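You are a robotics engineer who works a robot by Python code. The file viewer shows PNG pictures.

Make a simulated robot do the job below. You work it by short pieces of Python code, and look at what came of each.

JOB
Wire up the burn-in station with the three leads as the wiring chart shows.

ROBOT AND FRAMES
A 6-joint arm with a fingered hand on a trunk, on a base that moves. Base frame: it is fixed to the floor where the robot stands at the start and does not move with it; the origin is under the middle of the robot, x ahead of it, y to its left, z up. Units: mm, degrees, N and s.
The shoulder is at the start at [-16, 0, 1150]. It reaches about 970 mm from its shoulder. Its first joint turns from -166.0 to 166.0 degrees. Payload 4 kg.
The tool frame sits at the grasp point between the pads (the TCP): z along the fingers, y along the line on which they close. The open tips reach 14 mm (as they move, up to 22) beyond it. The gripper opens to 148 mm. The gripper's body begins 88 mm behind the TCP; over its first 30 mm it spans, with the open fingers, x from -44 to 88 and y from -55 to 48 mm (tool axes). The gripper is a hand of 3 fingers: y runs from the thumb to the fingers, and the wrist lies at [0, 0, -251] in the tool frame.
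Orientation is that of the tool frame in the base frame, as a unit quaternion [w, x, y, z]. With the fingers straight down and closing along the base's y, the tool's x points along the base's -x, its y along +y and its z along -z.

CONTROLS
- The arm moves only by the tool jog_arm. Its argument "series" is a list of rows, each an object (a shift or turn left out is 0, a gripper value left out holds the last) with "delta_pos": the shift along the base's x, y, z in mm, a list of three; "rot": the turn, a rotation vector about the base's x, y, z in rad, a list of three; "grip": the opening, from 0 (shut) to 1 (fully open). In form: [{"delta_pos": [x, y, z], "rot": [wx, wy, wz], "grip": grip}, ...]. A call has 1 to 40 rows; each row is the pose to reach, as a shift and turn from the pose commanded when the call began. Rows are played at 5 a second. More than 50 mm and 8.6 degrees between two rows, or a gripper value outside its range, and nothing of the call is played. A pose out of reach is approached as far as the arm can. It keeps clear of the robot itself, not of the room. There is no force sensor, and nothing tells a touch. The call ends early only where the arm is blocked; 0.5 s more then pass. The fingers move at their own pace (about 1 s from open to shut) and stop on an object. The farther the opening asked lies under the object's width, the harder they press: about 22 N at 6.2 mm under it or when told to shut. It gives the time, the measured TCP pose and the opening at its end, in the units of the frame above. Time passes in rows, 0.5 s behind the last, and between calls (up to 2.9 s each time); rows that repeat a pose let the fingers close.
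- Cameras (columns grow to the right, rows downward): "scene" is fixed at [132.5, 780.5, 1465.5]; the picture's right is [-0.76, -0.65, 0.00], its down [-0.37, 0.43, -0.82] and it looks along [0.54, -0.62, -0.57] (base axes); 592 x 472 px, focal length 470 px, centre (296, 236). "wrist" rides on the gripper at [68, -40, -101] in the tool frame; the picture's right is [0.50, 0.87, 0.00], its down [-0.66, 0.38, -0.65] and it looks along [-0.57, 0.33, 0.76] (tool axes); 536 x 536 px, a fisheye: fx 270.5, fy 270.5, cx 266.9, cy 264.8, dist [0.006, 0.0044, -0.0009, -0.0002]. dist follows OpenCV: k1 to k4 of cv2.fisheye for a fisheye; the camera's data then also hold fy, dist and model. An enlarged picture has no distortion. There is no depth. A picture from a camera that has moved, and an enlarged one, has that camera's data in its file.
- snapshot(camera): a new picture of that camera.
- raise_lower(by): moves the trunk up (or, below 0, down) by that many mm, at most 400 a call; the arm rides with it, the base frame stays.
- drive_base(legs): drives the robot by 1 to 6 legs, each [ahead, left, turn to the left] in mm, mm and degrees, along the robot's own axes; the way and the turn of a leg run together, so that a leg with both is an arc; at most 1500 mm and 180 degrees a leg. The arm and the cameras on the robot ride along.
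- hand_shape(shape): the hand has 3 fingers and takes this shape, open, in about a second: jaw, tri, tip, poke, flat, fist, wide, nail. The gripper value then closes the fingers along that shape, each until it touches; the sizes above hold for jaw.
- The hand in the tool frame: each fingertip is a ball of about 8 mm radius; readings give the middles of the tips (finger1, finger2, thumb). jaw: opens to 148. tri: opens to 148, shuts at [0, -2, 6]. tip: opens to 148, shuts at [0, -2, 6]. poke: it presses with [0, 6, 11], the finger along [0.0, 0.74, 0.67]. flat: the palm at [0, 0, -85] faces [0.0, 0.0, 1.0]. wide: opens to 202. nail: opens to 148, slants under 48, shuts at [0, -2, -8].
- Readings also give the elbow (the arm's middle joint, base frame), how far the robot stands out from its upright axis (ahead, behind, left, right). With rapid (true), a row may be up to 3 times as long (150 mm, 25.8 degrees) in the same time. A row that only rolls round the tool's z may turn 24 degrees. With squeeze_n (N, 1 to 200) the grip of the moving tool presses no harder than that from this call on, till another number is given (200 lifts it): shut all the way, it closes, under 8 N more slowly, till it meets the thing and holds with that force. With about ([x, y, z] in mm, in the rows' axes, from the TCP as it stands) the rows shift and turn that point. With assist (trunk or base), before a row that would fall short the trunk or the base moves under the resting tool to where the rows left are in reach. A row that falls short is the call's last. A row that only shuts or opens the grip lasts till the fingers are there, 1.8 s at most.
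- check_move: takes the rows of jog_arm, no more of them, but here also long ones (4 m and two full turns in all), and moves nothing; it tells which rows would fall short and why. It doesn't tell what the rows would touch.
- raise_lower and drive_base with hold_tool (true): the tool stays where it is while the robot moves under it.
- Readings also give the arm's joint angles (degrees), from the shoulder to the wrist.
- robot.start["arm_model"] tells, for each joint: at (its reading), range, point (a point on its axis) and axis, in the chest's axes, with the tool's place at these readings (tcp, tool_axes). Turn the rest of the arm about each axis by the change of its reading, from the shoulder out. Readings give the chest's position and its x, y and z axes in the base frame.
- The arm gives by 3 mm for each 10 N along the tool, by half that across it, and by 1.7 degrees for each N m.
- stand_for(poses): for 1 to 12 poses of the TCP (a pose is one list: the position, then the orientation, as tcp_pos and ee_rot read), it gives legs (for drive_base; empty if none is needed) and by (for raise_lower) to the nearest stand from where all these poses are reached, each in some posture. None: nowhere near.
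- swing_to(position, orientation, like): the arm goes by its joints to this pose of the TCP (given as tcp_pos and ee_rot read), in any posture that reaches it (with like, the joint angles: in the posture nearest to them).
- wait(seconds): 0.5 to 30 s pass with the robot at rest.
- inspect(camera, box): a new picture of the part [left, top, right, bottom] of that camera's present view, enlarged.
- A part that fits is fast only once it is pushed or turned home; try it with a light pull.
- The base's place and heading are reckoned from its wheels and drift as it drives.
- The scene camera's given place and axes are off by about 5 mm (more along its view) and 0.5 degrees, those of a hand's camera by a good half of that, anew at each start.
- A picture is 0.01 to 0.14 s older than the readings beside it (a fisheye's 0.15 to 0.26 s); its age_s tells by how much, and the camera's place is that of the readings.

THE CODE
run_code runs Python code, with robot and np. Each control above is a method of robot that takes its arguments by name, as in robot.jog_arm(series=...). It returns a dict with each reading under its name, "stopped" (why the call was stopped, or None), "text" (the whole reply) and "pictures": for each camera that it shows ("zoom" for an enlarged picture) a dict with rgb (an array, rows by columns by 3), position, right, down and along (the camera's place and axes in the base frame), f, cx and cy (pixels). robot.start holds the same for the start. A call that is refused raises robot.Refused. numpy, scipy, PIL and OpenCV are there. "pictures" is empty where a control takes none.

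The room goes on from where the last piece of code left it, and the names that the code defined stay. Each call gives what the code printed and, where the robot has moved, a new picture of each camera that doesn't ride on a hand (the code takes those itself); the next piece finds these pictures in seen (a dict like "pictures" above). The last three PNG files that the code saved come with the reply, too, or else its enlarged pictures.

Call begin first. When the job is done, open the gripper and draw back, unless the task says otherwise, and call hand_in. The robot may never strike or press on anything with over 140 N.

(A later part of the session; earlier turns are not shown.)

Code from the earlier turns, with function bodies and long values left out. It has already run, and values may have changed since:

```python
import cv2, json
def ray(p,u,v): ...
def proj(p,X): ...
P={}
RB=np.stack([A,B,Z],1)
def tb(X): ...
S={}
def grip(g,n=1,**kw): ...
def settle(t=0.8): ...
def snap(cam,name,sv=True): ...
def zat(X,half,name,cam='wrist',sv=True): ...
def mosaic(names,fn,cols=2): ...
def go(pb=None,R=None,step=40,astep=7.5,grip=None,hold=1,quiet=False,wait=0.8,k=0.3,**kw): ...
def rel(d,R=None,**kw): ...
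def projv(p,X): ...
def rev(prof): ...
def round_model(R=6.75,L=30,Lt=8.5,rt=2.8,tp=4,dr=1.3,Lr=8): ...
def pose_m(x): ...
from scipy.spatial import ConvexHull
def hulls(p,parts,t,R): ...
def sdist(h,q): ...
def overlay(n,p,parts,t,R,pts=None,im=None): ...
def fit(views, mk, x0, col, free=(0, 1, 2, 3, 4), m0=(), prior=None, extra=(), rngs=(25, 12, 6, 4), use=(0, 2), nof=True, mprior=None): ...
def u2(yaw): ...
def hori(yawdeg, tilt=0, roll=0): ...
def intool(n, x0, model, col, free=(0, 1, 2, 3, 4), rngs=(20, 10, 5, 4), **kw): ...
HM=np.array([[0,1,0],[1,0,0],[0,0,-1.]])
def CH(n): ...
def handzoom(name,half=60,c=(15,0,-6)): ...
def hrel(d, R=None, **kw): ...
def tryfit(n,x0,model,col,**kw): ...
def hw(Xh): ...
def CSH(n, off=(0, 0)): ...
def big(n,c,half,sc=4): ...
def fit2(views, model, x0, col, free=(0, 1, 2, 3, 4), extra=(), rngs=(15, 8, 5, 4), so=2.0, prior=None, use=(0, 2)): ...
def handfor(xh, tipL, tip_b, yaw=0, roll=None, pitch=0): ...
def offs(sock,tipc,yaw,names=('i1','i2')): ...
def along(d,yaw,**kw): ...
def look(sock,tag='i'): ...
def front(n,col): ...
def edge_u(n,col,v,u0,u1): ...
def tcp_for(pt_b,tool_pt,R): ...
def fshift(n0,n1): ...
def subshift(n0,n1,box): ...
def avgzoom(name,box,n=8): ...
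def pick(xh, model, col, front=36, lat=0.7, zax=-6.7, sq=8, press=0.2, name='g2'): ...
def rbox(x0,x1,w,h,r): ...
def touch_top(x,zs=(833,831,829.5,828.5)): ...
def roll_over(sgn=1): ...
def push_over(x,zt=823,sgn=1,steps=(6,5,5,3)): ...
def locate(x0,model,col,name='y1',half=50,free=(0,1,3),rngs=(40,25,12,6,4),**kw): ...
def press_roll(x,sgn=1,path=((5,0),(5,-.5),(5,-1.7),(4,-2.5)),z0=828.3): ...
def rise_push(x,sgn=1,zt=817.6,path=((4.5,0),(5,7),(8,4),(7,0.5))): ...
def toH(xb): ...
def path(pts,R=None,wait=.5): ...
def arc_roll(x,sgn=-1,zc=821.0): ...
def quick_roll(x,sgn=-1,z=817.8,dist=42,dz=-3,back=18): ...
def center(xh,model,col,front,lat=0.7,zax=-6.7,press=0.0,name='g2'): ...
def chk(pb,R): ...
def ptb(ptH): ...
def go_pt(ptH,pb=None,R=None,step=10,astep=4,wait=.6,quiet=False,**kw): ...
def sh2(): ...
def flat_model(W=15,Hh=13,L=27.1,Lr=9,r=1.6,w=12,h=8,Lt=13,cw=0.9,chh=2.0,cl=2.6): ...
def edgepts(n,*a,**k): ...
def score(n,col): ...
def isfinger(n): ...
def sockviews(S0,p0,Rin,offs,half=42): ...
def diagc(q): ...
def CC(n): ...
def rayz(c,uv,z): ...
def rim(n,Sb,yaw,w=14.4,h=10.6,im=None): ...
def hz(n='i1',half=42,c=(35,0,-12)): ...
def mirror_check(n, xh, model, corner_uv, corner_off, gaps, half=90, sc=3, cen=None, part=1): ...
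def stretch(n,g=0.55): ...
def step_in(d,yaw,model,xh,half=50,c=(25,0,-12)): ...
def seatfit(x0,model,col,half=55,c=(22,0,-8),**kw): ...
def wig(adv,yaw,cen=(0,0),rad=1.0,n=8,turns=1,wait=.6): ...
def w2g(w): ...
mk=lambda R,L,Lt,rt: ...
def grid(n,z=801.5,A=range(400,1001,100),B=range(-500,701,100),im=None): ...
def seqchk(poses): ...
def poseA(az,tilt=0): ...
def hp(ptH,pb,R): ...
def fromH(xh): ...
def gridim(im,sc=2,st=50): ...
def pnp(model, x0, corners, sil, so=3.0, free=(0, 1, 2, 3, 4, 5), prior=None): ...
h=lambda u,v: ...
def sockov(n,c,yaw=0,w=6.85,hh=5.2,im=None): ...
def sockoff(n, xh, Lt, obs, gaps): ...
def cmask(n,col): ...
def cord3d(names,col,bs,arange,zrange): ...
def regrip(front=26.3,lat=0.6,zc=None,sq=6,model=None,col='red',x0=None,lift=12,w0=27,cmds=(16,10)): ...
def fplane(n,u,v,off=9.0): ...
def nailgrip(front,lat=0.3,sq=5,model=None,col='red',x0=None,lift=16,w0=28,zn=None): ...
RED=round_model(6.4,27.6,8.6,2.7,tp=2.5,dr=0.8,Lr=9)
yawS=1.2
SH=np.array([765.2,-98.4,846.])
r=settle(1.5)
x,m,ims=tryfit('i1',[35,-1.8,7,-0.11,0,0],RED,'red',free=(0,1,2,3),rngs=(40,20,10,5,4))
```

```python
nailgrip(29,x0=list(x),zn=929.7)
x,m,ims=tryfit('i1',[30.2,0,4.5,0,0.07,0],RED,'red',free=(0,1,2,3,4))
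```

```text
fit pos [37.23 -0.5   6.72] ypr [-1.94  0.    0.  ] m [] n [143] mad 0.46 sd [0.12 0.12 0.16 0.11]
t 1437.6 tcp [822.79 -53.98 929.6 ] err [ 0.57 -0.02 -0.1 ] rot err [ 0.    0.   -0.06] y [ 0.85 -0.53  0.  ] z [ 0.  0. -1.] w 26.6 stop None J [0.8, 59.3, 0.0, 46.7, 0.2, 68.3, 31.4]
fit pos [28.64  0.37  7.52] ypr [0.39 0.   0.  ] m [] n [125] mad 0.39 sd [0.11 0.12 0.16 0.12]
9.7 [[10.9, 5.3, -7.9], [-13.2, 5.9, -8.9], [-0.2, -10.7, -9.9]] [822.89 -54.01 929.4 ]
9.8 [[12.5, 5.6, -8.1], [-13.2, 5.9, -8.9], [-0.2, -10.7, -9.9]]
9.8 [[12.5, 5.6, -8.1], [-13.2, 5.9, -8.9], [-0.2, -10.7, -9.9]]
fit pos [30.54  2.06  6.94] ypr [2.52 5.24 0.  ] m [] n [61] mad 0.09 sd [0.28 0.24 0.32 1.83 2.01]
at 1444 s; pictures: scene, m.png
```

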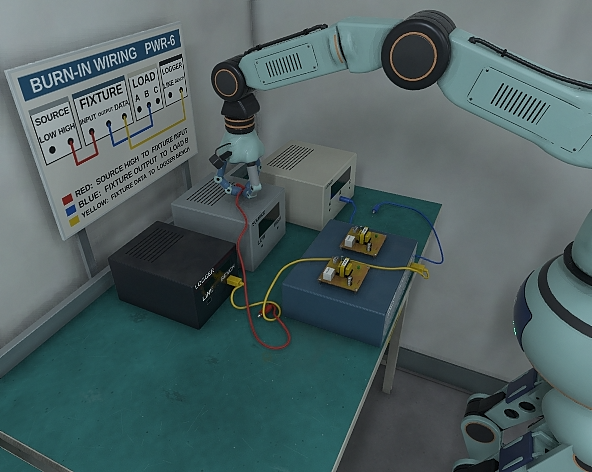

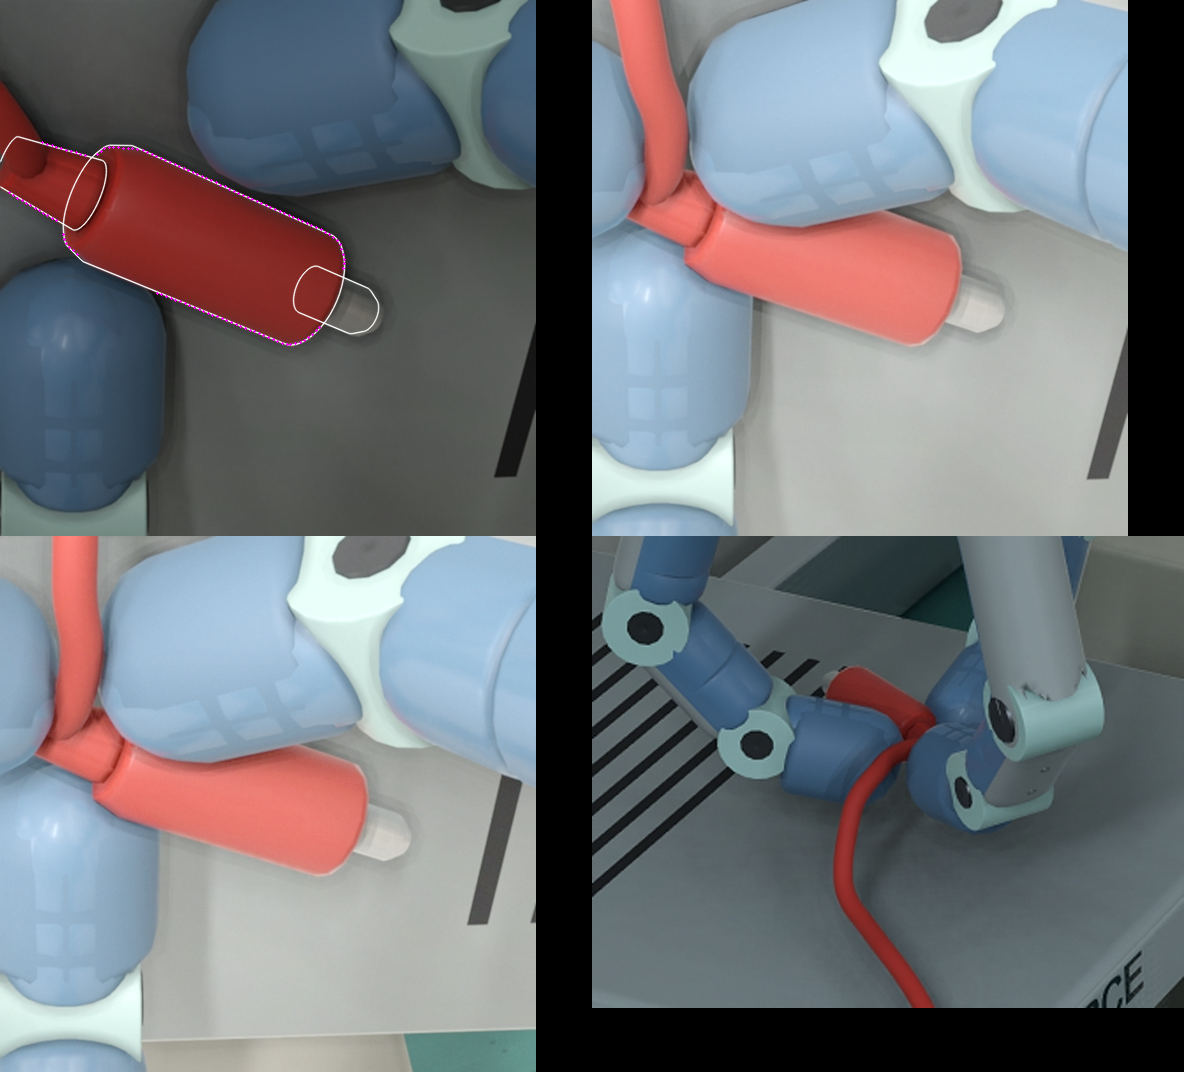

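```python
go([800,-62,962],hori(-25),step=10,astep=3,wait=0,quiet=True,k=0)
r=go([718,-98,955],hori(-1,3),step=10,astep=3,wait=.8,k=0); print(r['width'],r['fingertips'])
hz('i1',55,(22,0,6)); zat(ptb([22,0,6]),22,'s1','scene',False)
x,m,ims=tryfit('i1',[30.5,2,7,0.04,0.09,0],RED,'red',free=(0,1,2,3,4))
mosaic([stretch('i1'),'s1']+ims,'m.png',2)
```

```text
t 1448.4 tcp [719.76 -97.68 954.6 ] err [ 1.76  0.32 -0.4 ] rot err [-0.15 -0.   -0.12] y [ 1.   -0.02  0.05] z [ 0.05 -0.   -1.  ] w 9.9 stop None J [5.3, 37.6, 0.0, 86.3, 0.9, 47.3, -4.4]
9.9 [[12.5, 5.6, -8.1], [-13.2, 5.9, -8.9], [-0.2, -10.7, -9.9]]
fit pos [31.08  1.68  6.29] ypr [3.09 4.74 0.  ] m [] n [61] mad 0.12 sd [0.29 0.25 0.34 1.98 2.19]
at 1448 s; pictures: scene, m.png
```

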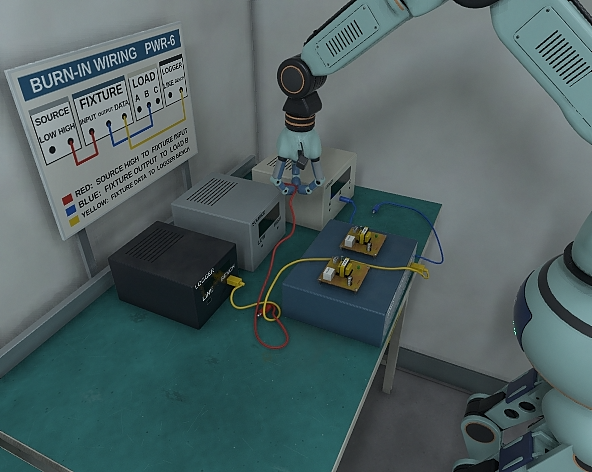

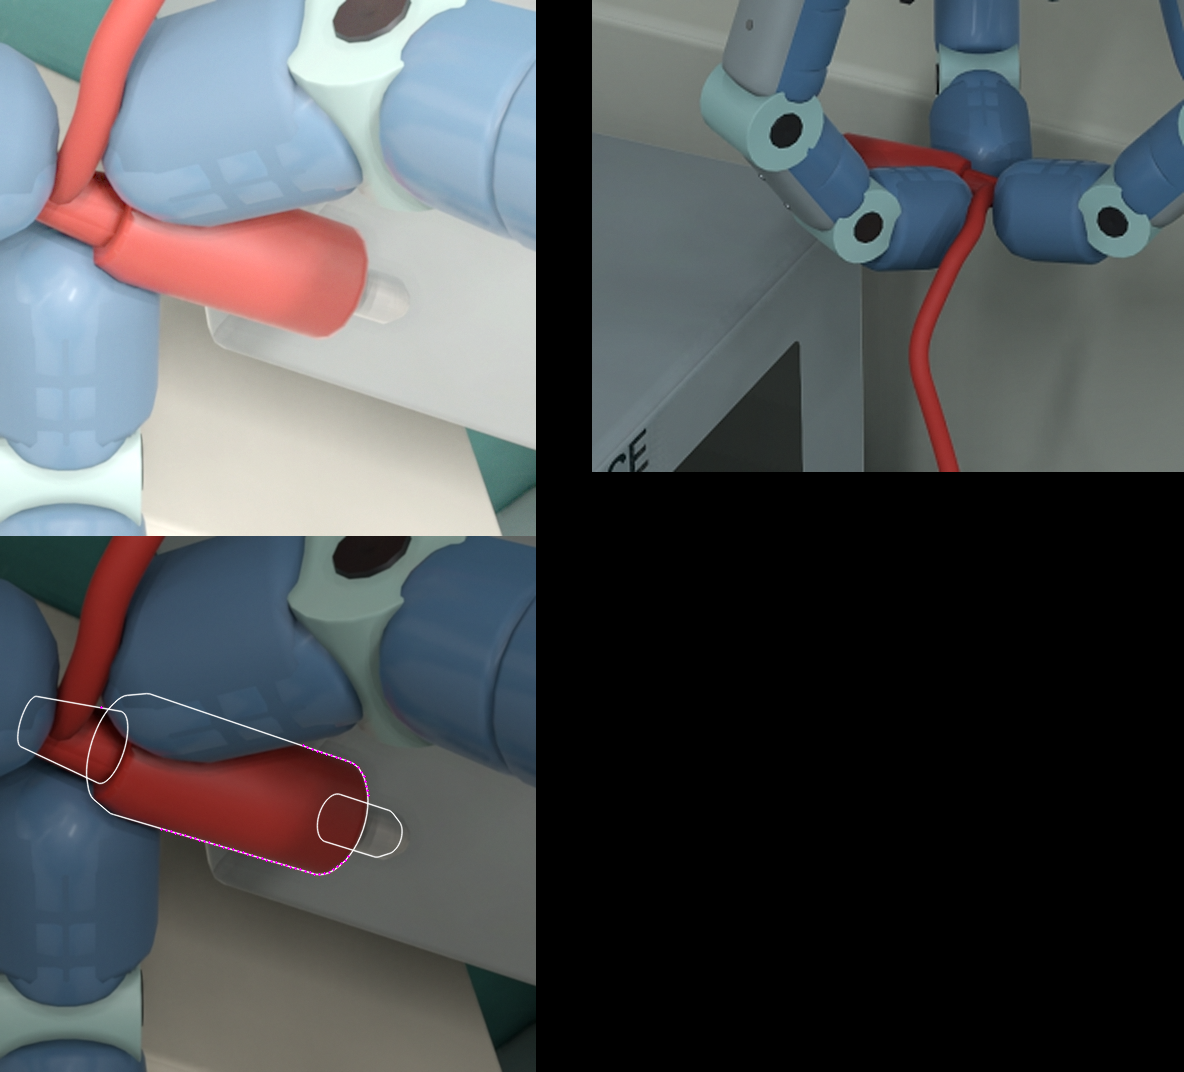

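```python
hz('i1',32,(20,2,6)); zat(ptb([20,2,6]),11,'s1','scene',False)
x2,ims=fit2(['i1','s1'],RED,[31,1.7,6.3,0.05,0.08,0],'red')
mosaic([gridim(stretch('i1')) if False else stretch('i1'),stretch('s1')]+ims,'m.png',2)
```

```text
fit pos [30.79  2.03  6.77] ypr [3.89 3.84 0.  ] off [-1.3   0.54] n [103, 29] mad 0.14 sd [0.05 0.04 0.06 0.22 0.23]
at 1448 s; pictures: m.png
```

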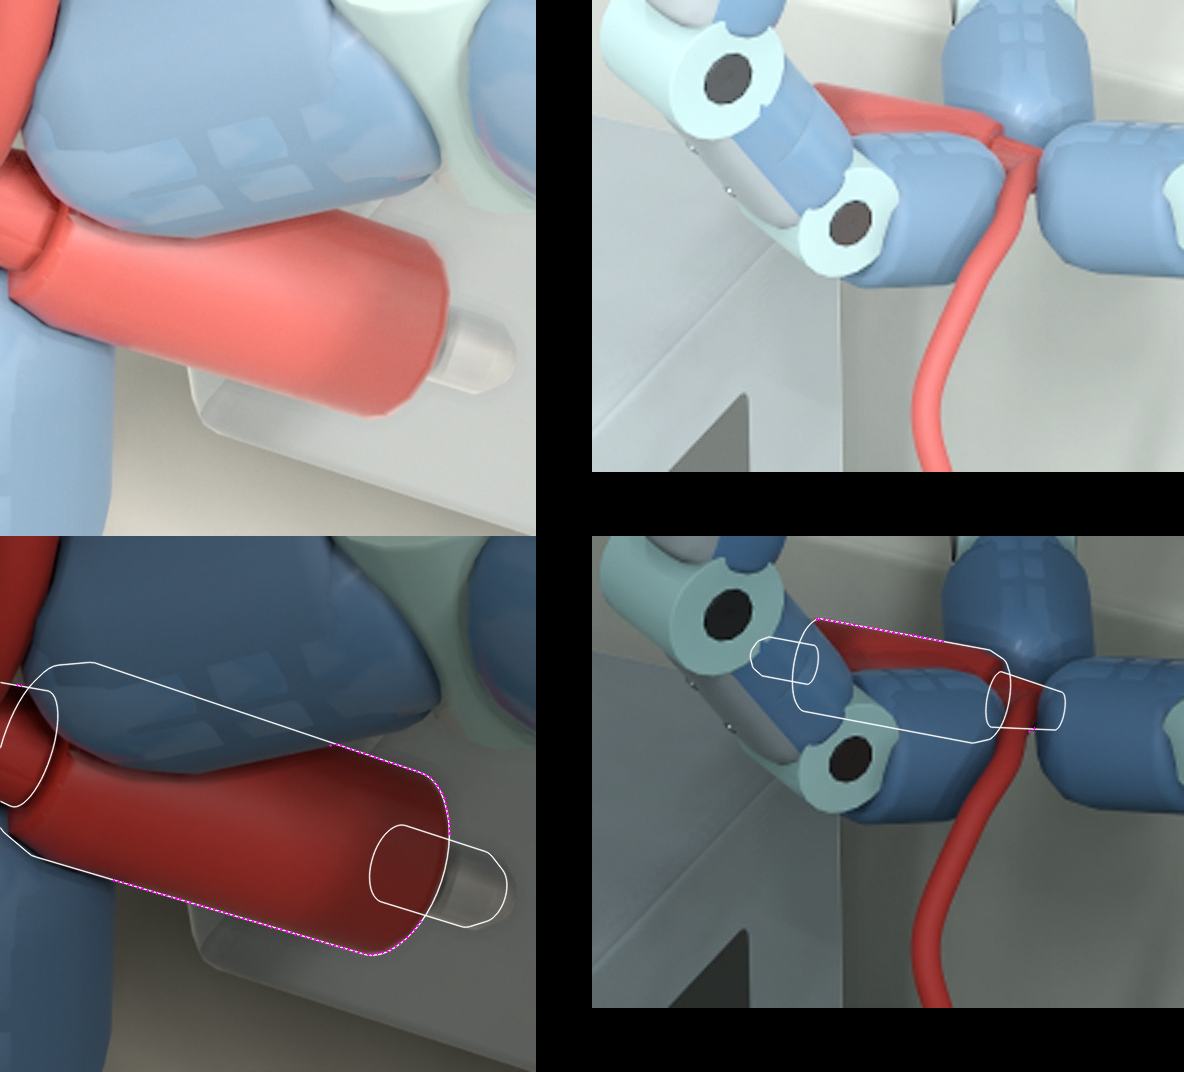

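```python
xhR=x2.copy(); t_,R_=pose_m(xhR); tipR=t_+R_@[9.1,0,0]; print(tipR, SH, yawS)
nS=np.array([np.cos(np.radians(yawS)),np.sin(np.radians(yawS)),0])
SH=np.array(SH,float)
Rh=hori(yawS-1.5,5)
go_pt(tipR,SH-6*nS+[0,0,100],Rh,step=6,astep=2,wait=.5); print(tb(S['cp']))
for dz in [60,30,12,0]:
    r=go_pt(tipR,SH-6*nS+[0,0,dz],Rh,step=6,wait=.5,quiet=True); print(dz,tb(S['p'])-tb(S['cp']),r['width'],r['fingertips'])
settle(.6)
hz('i1',45,(34,2,6)); snap('wrist','wr',False)
mosaic([stretch('i1'),stretch('wr')],'m.png',2)
```

```text
[39.85  2.65  6.16] [765.2 -98.4 846. ] 1.2
t 1449.9 tcp [ 720.81 -100.89  935.8 ] err [ 0.79  0.08 -0.59] rot err [-0.01  0.09 -0.24] y [ 1.   -0.01  0.09] z [ 0.09 -0.   -1.  ] w 9.9 stop None J [5.6, 38.5, 0.0, 88.3, 1.4, 42.5, -5.7]
[ 720.03 -100.97  936.39]
60 [ 1.05 -0.1  -0.79] 9.9 [[12.5, 5.6, -8.1], [-13.2, 5.9, -8.9], [-0.2, -10.7, -9.9]]
30 [ 1.47 -0.43  0.01] 9.9 [[12.5, 5.6, -8.1], [-13.2, 5.9, -8.9], [-0.2, -10.7, -9.9]]
12 [ 0.22 -1.53 -0.09] 9.9 [[12.5, 5.6, -8.1], [-13.2, 5.9, -8.9], [-0.2, -10.7, -9.9]]
0 [ 1.41  0.42 -0.69] 9.9 [[12.5, 5.6, -8.1], [-13.2, 5.9, -8.9], [-0.2, -10.7, -9.9]]
at 1458 s; pictures: scene, m.png
```

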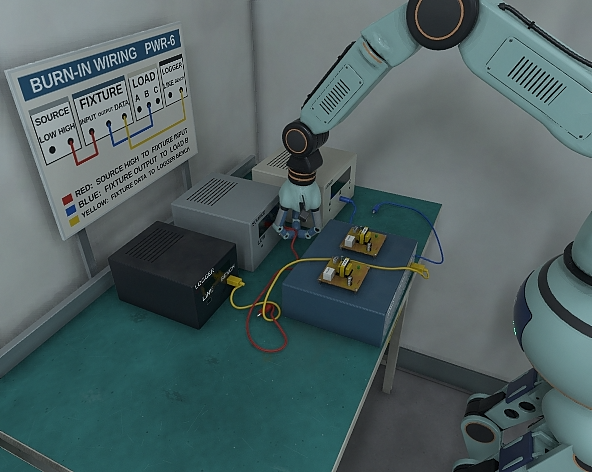

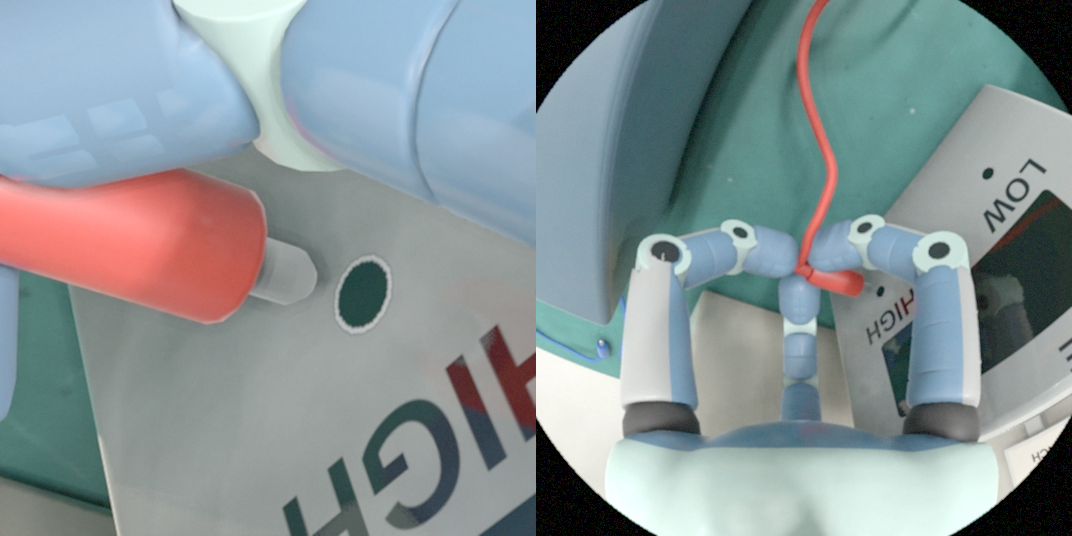

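```python
def CC(n):
    # camera in bench frame using commanded pose stored with picture
    c=CH(n); RH=RB.T@P[n]['cR']@HM; q=dict(c)
    q['position']=tb(P[n]['cp'])+RH@c['position']
    for k in ('right','down','along'): q[k]=RH@c[k]
    return q
def hole(n,uv,rad=60,thr=None):
    im=np.asarray(P[n]['rgb']).astype(float); g=cv2.GaussianBlur(im[...,0],(0,0),1.2)
    u,v=int(round(uv[0])),int(round(uv[1])); 
    y0,y1,x0,x1=max(0,v-rad),min(g.shape[0],v+rad),max(0,u-rad),min(g.shape[1],u+rad)
    sub=g[y0:y1,x0:x1]; lo=np.percentile(sub,3); hi=np.percentile(sub,70); t=(lo+hi)/2 if thr is None else thr
    m=(sub<t).astype(np.uint8); k,lab,st,ce=cv2.connectedComponentsWithStats(m)
    best=min([j for j in range(1,k) if st[j,4]>150],key=lambda j:np.hypot(ce[j][0]+x0-u,ce[j][1]+y0-v))
    cnt=max(cv2.findContours((lab==best).astype(np.uint8),cv2.RETR_EXTERNAL,cv2.CHAIN_APPROX_NONE)[0],key=len)
    e=cv2.fitEllipse(cnt); return np.array([e[0][0]+x0,e[0][1]+y0]),e[1],e[2]
def sview(n,Xb,half=45):
    cH=(RB.T@S['cR']@HM).T@(np.array(Xb)-tb(S['cp'])); hz(n,half,cH); P[n]['cR']=S['cR'].copy(); P[n]['mp']=S['p'].copy()
    uv=proj(CH(n),cH); return uv
def tri(obs):
    A=np.zeros((3,3)); b=np.zeros(3); L=[]
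    for n,uv in obs:
        o,d=ray(CC(n),*uv); d=d/np.linalg.norm(d); M=np.eye(3)-np.outer(d,d); A+=M; b+=M@o; L.append((o,M))
    X=np.linalg.solve(A,b); print('tri',X,'res',[round(float(np.linalg.norm(M@(X-o))),2) for o,M in L]); return X
obs=[]; ims=[]; lS=np.array([-nS[1],nS[0],0])
for i,(l,z) in enumerate([(0,0),(15,-12),(35,-8),(35,15),(12,14),(0,0)]):
    go_pt(tipR,SH-6*nS+l*lS+[0,0,z],Rh,step=6,wait=1.0,quiet=True)
    n='h%d'%i; uv=sview(n,SH)
    try:
        c,ax,an=hole(n,uv,90); print(n,np.round(uv,1),c.round(1),np.round(ax,1),tb(S['p'])-tb(S['cp'])); obs.append((n,c))
        im=stretch(n); cv2.ellipse(im,(tuple(c),ax,an),(255,0,0),1); cv2.circle(im,tuple(int(q) for q in uv),3,(255,255,0),-1); ims.append(im)
    except Exception as e: print(n,e); ims.append(stretch(n))
X=tri(obs); mosaic(ims,'m.png',3)
```

```text
h0 [250. 259.] [257.4 255.3] [42.  64.4] [ 1.41  0.42 -0.69]
h1 [249.  247.3] [249.7 252.1] [41.5 64.3] [ 1.05  0.49 -0.89]
h2 [250.2 244.2] [248.1 244.6] [33.2 58.9] [ 0.94  0.42 -1.09]
h3 [254.  255.2] [260.6 255.7] [30.2 56.3] [-0.47 -0.12 -0.39]
h4 [255.  260.2] [242.9 255.3] [165.4 216.9] [ 1.93  0.62 -0.79]
h5 [250. 259.] [260.3 254.4] [42.4 64.1] [ 0.73 -0.84  0.91]
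tri [762.75 -95.98 848.34] res [0.26, 0.35, 0.33, 0.93, 1.36, 0.53]
at 1470 s; pictures: scene, m.png
```

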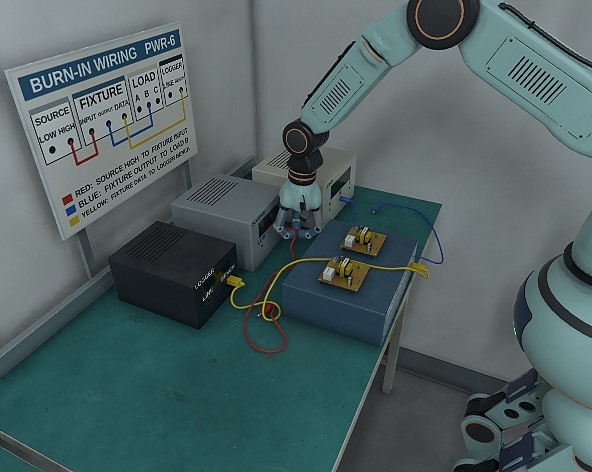

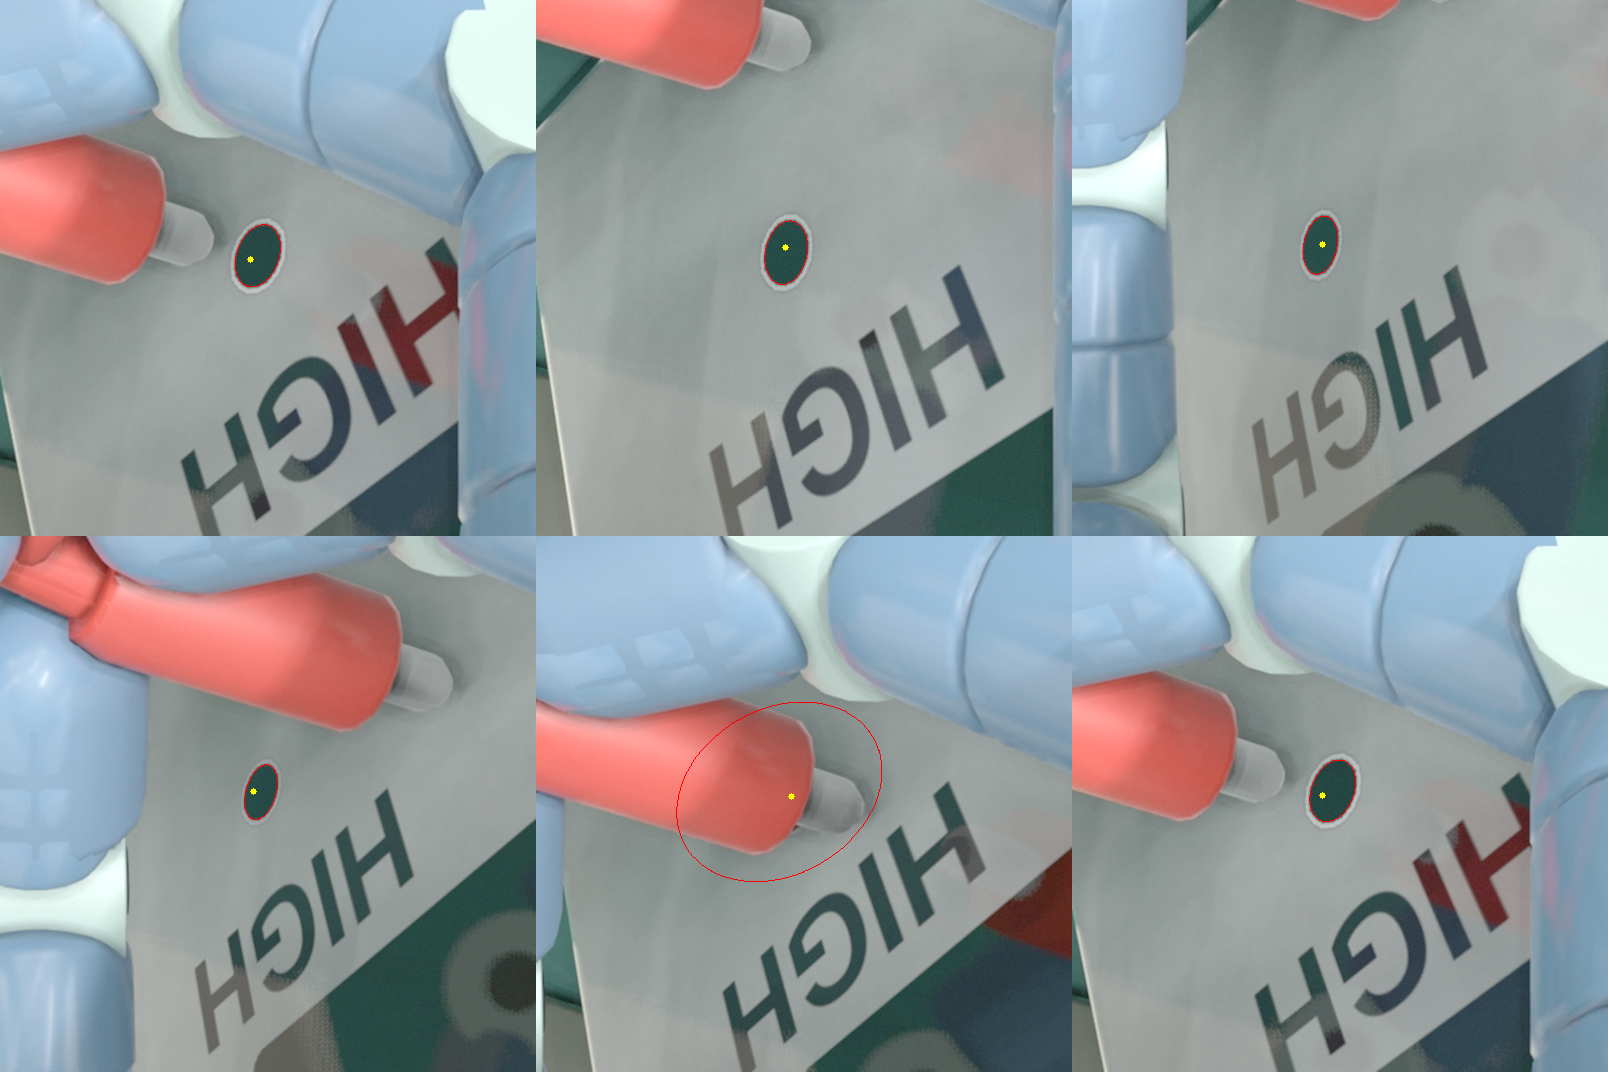

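```python
ob=[o for o in obs if o[0]!='h4']
X=tri(ob)
X_=tri([o for o in ob if o[0]!='h3'])
for n,uv in ob:
    c=CC(n); d=np.linalg.norm(X-c['position']); _,ax,_=hole(n,uv,60); print(n,round(d,1),'hole dia',round(max(ax)*d/P[n]['f'],2))
sockoff('h5',xhR,9.1,[((0,0),ob[-1][1])],[3,4,5,6,7])
print(ptb(tipR))
```

```text
tri [763.36 -96.17 848.05] res [0.07, 0.55, 0.51, 0.6, 0.33]
tri [762.07 -95.26 849.01] res [0.15, 0.39, 0.42, 0.36]
h0 143.2 hole dia 6.47
h1 144.4 hole dia 6.57
h2 158.7 hole dia 6.62
h3 171.3 hole dia 6.37
h5 143.2 hole dia 6.45
gap 3 socket-axis (left,up) [3.59 3.49] each [[3.59, 3.49]]
gap 4 socket-axis (left,up) [2.77 2.47] each [[2.77, 2.47]]
gap 5 socket-axis (left,up) [1.95 1.45] each [[1.95, 1.45]]
gap 6 socket-axis (left,up) [1.13 0.42] each [[1.13, 0.42]]
gap 7 socket-axis (left,up) [ 0.31 -0.6 ] each [[0.31, -0.6]]
[759.2  -98.53 846.  ]
at 1470 s; pictures: none, as the robot has not moved
```

```python
hz('r1',30,(46,12,24)); 
mosaic([gridim(stretch('r1'))],'m.png',1)
```

```text
at 1470 s; pictures: m.png
```

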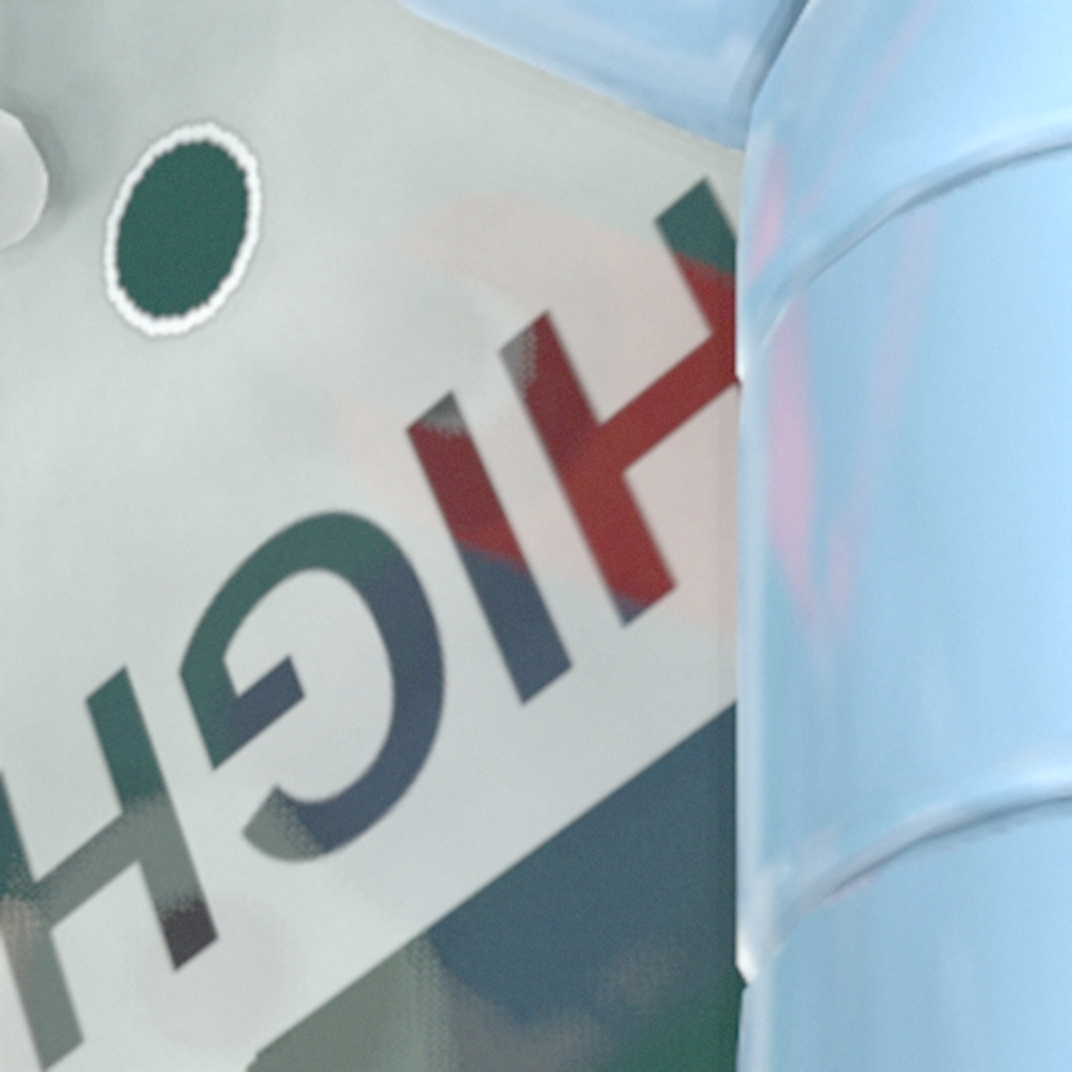

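```python
def redness(n):
    im=cv2.GaussianBlur(np.asarray(P[n]['rgb']).astype(float),(0,0),1.5); q=np.log((im[...,0]+3)/(im[...,1]+3)); m=np.median(q)
    return np.repeat(np.clip(128+(q-m)*900,0,255).astype(np.uint8)[...,None],3,2).copy()
def mirov(n,xh,model,Lt,nb,gaps,base=None,cols=[(255,0,0),(0,255,0),(0,128,255),(255,255,0)]):
    c=CH(n); t,R=pose_m(xh); tip=t+R@[Lt,0,0]; nh=(RB.T@S['cR']@HM).T@nb; im=redness(n) if base is None else base
    for g,col in zip(gaps,cols):
        Pp=tip+g*nh
        for k in (0,1):
            V=model[k]@R.T+t; Vm=V-2*np.outer((V-Pp)@nh,nh); uv=projv(c,Vm)
            cv2.polylines(im,[(uv[ConvexHull(uv).vertices]*16).astype(np.int32)],True,col,1,cv2.LINE_AA,4)
    return im
hz('i1',40,(28,2,6)); xq,m,ims=tryfit('i1',xhR,RED,'red',free=(0,1,2)); 
mosaic([gridim(mirov('r1',xhR,RED,9.1,nS,[4,5,6,7]))],'m.png',1)
```

```text
fit pos [31.28  1.46  6.13] ypr [3.89 3.84 0.  ] m [] n [83] mad 0.26 sd [0.15 0.13 0.18]
at 1470 s; pictures: m.png
```

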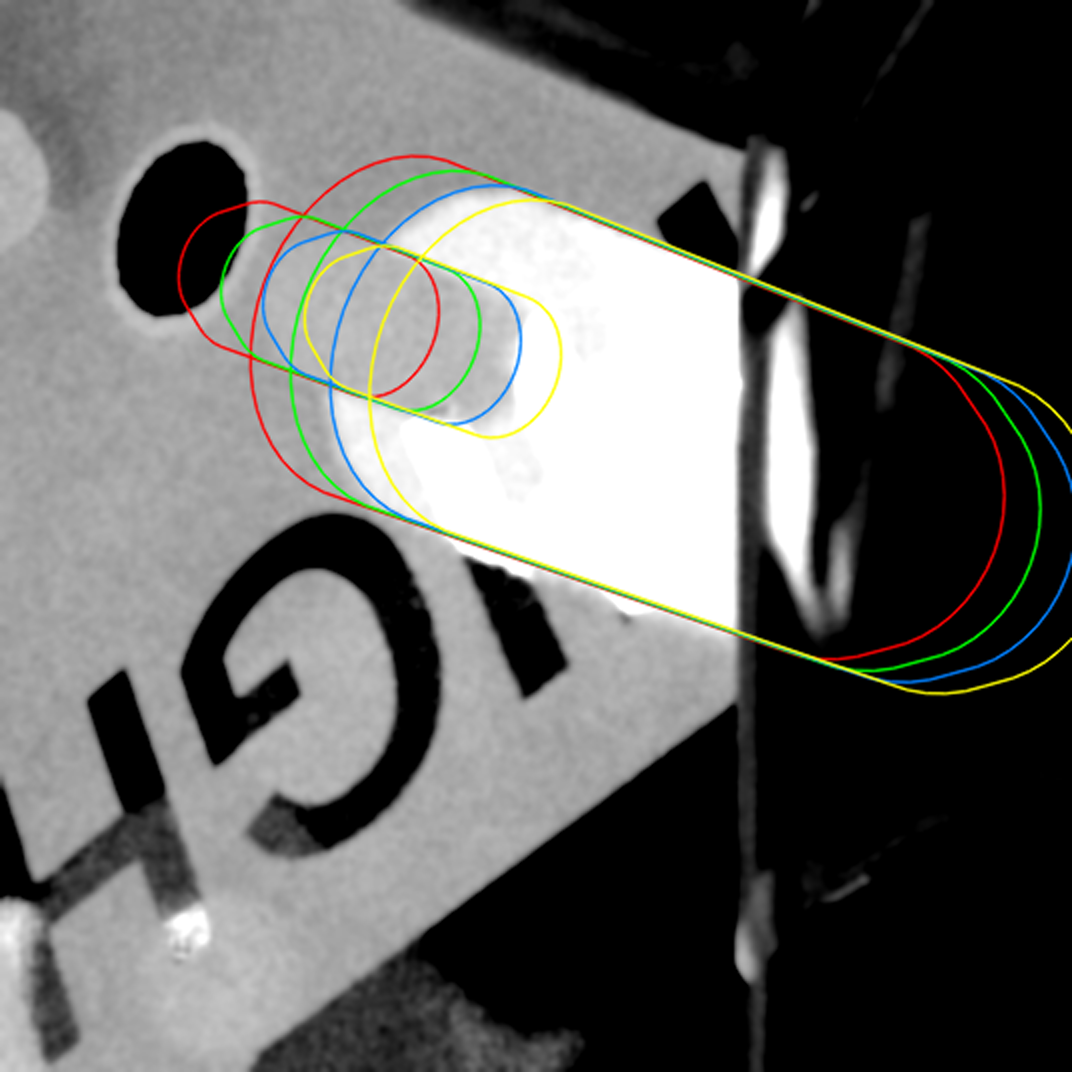

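```python
def aim(xh,Lt,nb,gap,model=RED,gaps=None,n='a1',col='red',half=34):
    t,R=pose_m(xh); tip=t+R@[Lt,0,0]; RH=RB.T@S['cR']@HM; nh=RH.T@nb
    hz(n,half,tip+gap*nh*0.8); c=CH(n); lb=np.array([-nb[1],nb[0],0])
    im=stretch(n)
    try:
        uv,ax,an=hole(n,proj(c,tip+gap*nh),70); o,d=ray(c,*uv); cv2.ellipse(im,(tuple(uv),ax,an),(255,0,0),1)
        for g in (gap-1,gap,gap+1):
            X=o+d*((tip+g*nh-o)@nh)/(d@nh); dd=RH@(X-tip); print('gap',g,'left %.2f up %.2f'%(dd@lb,dd[2]),'ax',np.round(ax,1))
    except Exception as e: print('nohole',e)
    im=overlay(n,c,model,t,R,im=im)
    return [im,mirov(n,xh,model,Lt,nb,[gap-1,gap,gap+1] if gaps is None else gaps)]
Rh=hori(yawS-1.5,7)
go_pt(tipR,ptb(tipR)+1.3*lS+[0,0,.5]+0.5*nS,Rh,step=1,astep=1,wait=1.0)
ims=aim(xhR,9.1,nS,5.5); mosaic([gridim(i,1.5) for i in ims],'m.png',2)
```

```text
t 1471.8 tcp [720.94 -98.64 834.6 ] err [ 0.08  1.02 -0.93] rot err [-0.06  0.05  0.1 ] y [ 0.99 -0.    0.12] z [ 0.12 -0.   -0.99] w 9.9 stop None J [5.6, 48.2, 0.0, 89.7, 2.5, 29.4, -7.1]
gap 4.5 left 0.28 up 1.09 ax [58.2 86.5]
gap 5.5 left -0.46 up 0.20 ax [58.2 86.5]
gap 6.5 left -1.20 up -0.70 ax [58.2 86.5]
at 1472 s; pictures: scene, m.png
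```

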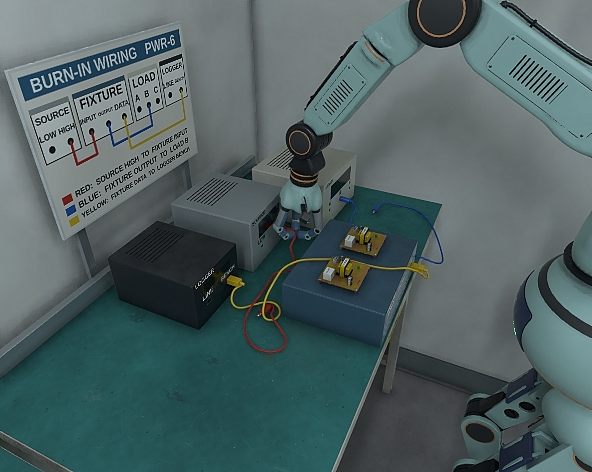

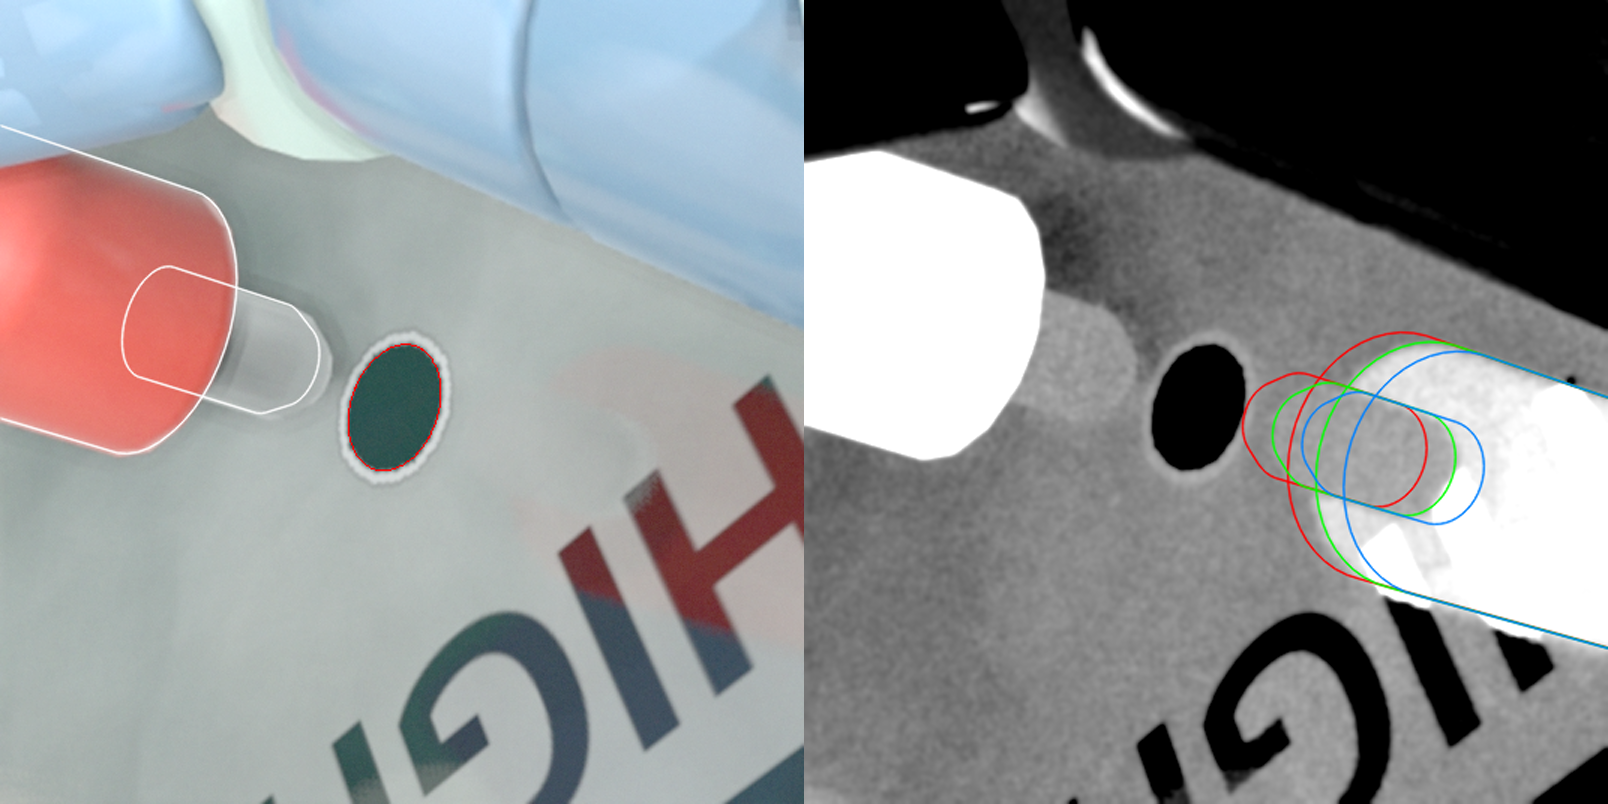

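```python
def look(n='a1',gaps=(0,-1,-2),xh=None,Lt=9.1,nb=None,model=RED,col='red',half=42,c=(30,4,8)):
    xh=xhR if xh is None else xh; nb=nS if nb is None else nb
    hz(n,half,c); x,m,ims=tryfit(n,xh,model,col,free=(0,1,2),rngs=(12,6,4))
    return x,[overlay(n,CH(n),model,*pose_m(xh),im=stretch(n)),mirov(n,xh,model,Lt,nb,gaps)]
r=rel(5.0*nS-0.3*lS+[0,0,.2],step=1.5,wait=.8,quiet=True); print(tb(S['p'])-tb(S['cp']),r['fingertips'])
x,ims=look(gaps=(1.5,.5,-.5))
r=rel(2.0*nS,step=1,wait=.8,quiet=True); print(tb(S['p'])-tb(S['cp']),r['fingertips'])
x,ims2=look(gaps=(-.5,-1.5,-2.5))
mosaic([gridim(i,1.3) for i in ims+ims2],'m.png',2)
```

```text
[ 0.79 -1.35 -0.43] [[10.8, 5.6, -7.5], [-13.2, 5.9, -8.9], [-0.2, -10.7, -9.9]]
fit pos [31.16  1.59  6.38] ypr [3.89 3.84 0.  ] m [] n [79] mad 0.31 sd [0.16 0.14 0.19]
[ 0.7  -0.9  -0.03] [[10.8, 5.6, -7.5], [-13.2, 5.9, -8.9], [-0.2, -10.7, -9.9]]
fit pos [30.51  1.78  6.5 ] ypr [3.89 3.84 0.  ] m [] n [77] mad 0.26 sd [0.17 0.15 0.2 ]
at 1475 s; pictures: scene, m.png
```

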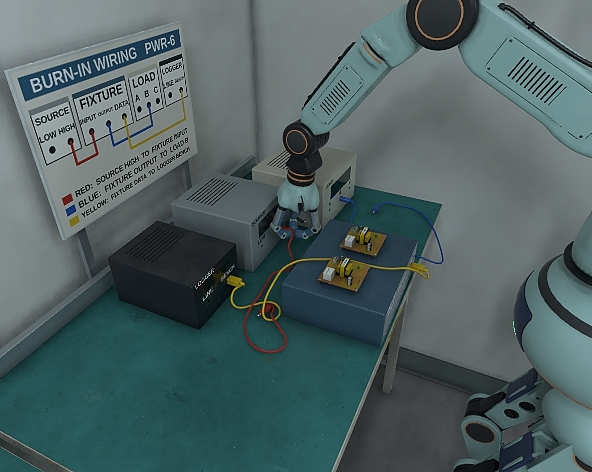

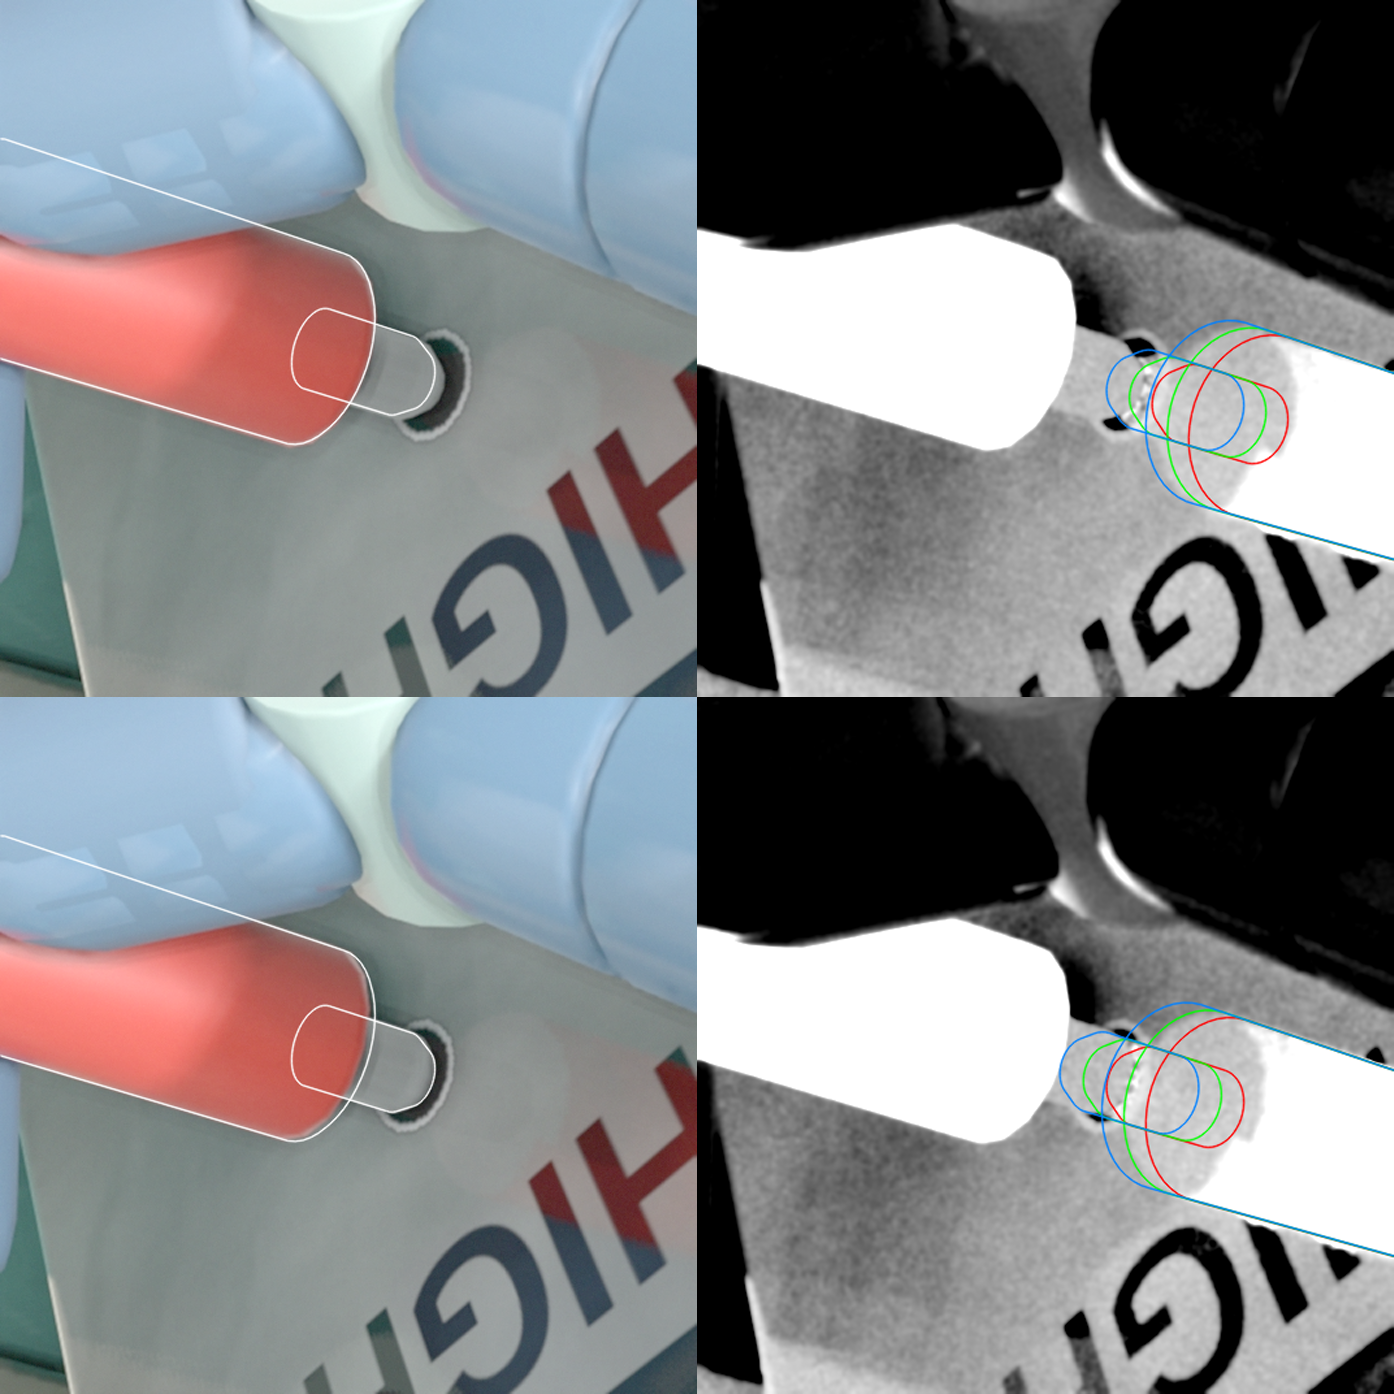

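```python
r=grip(0,2,squeeze_n=9); r=settle(.5); print(r['width'],r['fingertips'])
x,ims=look(gaps=(-.5,-1.5,-2.5))
r=wig(1.5,yawS,rad=0.7,n=8,wait=.8); print(tb(S['p'])-tb(S['cp']),r['fingertips'])
x,ims2=look(gaps=(-.5,-1.5,-2.5))
mosaic([gridim(i,1.3) for i in ims+ims2],'m.png',2)
```

```text
8.7 [[10.8, 5.6, -7.5], [-11.1, 4.5, -8.6], [-0.2, -10.6, -9.1]]
fit pos [30.65  1.7   6.48] ypr [3.89 3.84 0.  ] m [] n [78] mad 0.25 sd [0.16 0.14 0.19]
[ 0.19  0.34 -0.93] [[11.4, 5.3, -8.8], [-11.1, 4.5, -8.6], [-0.2, -10.6, -9.1]]
fit pos [30.68  1.29  6.27] ypr [3.89 3.84 0.  ] m [] n [79] mad 0.39 sd [0.17 0.15 0.21]
at 1479 s; pictures: scene, m.png
```

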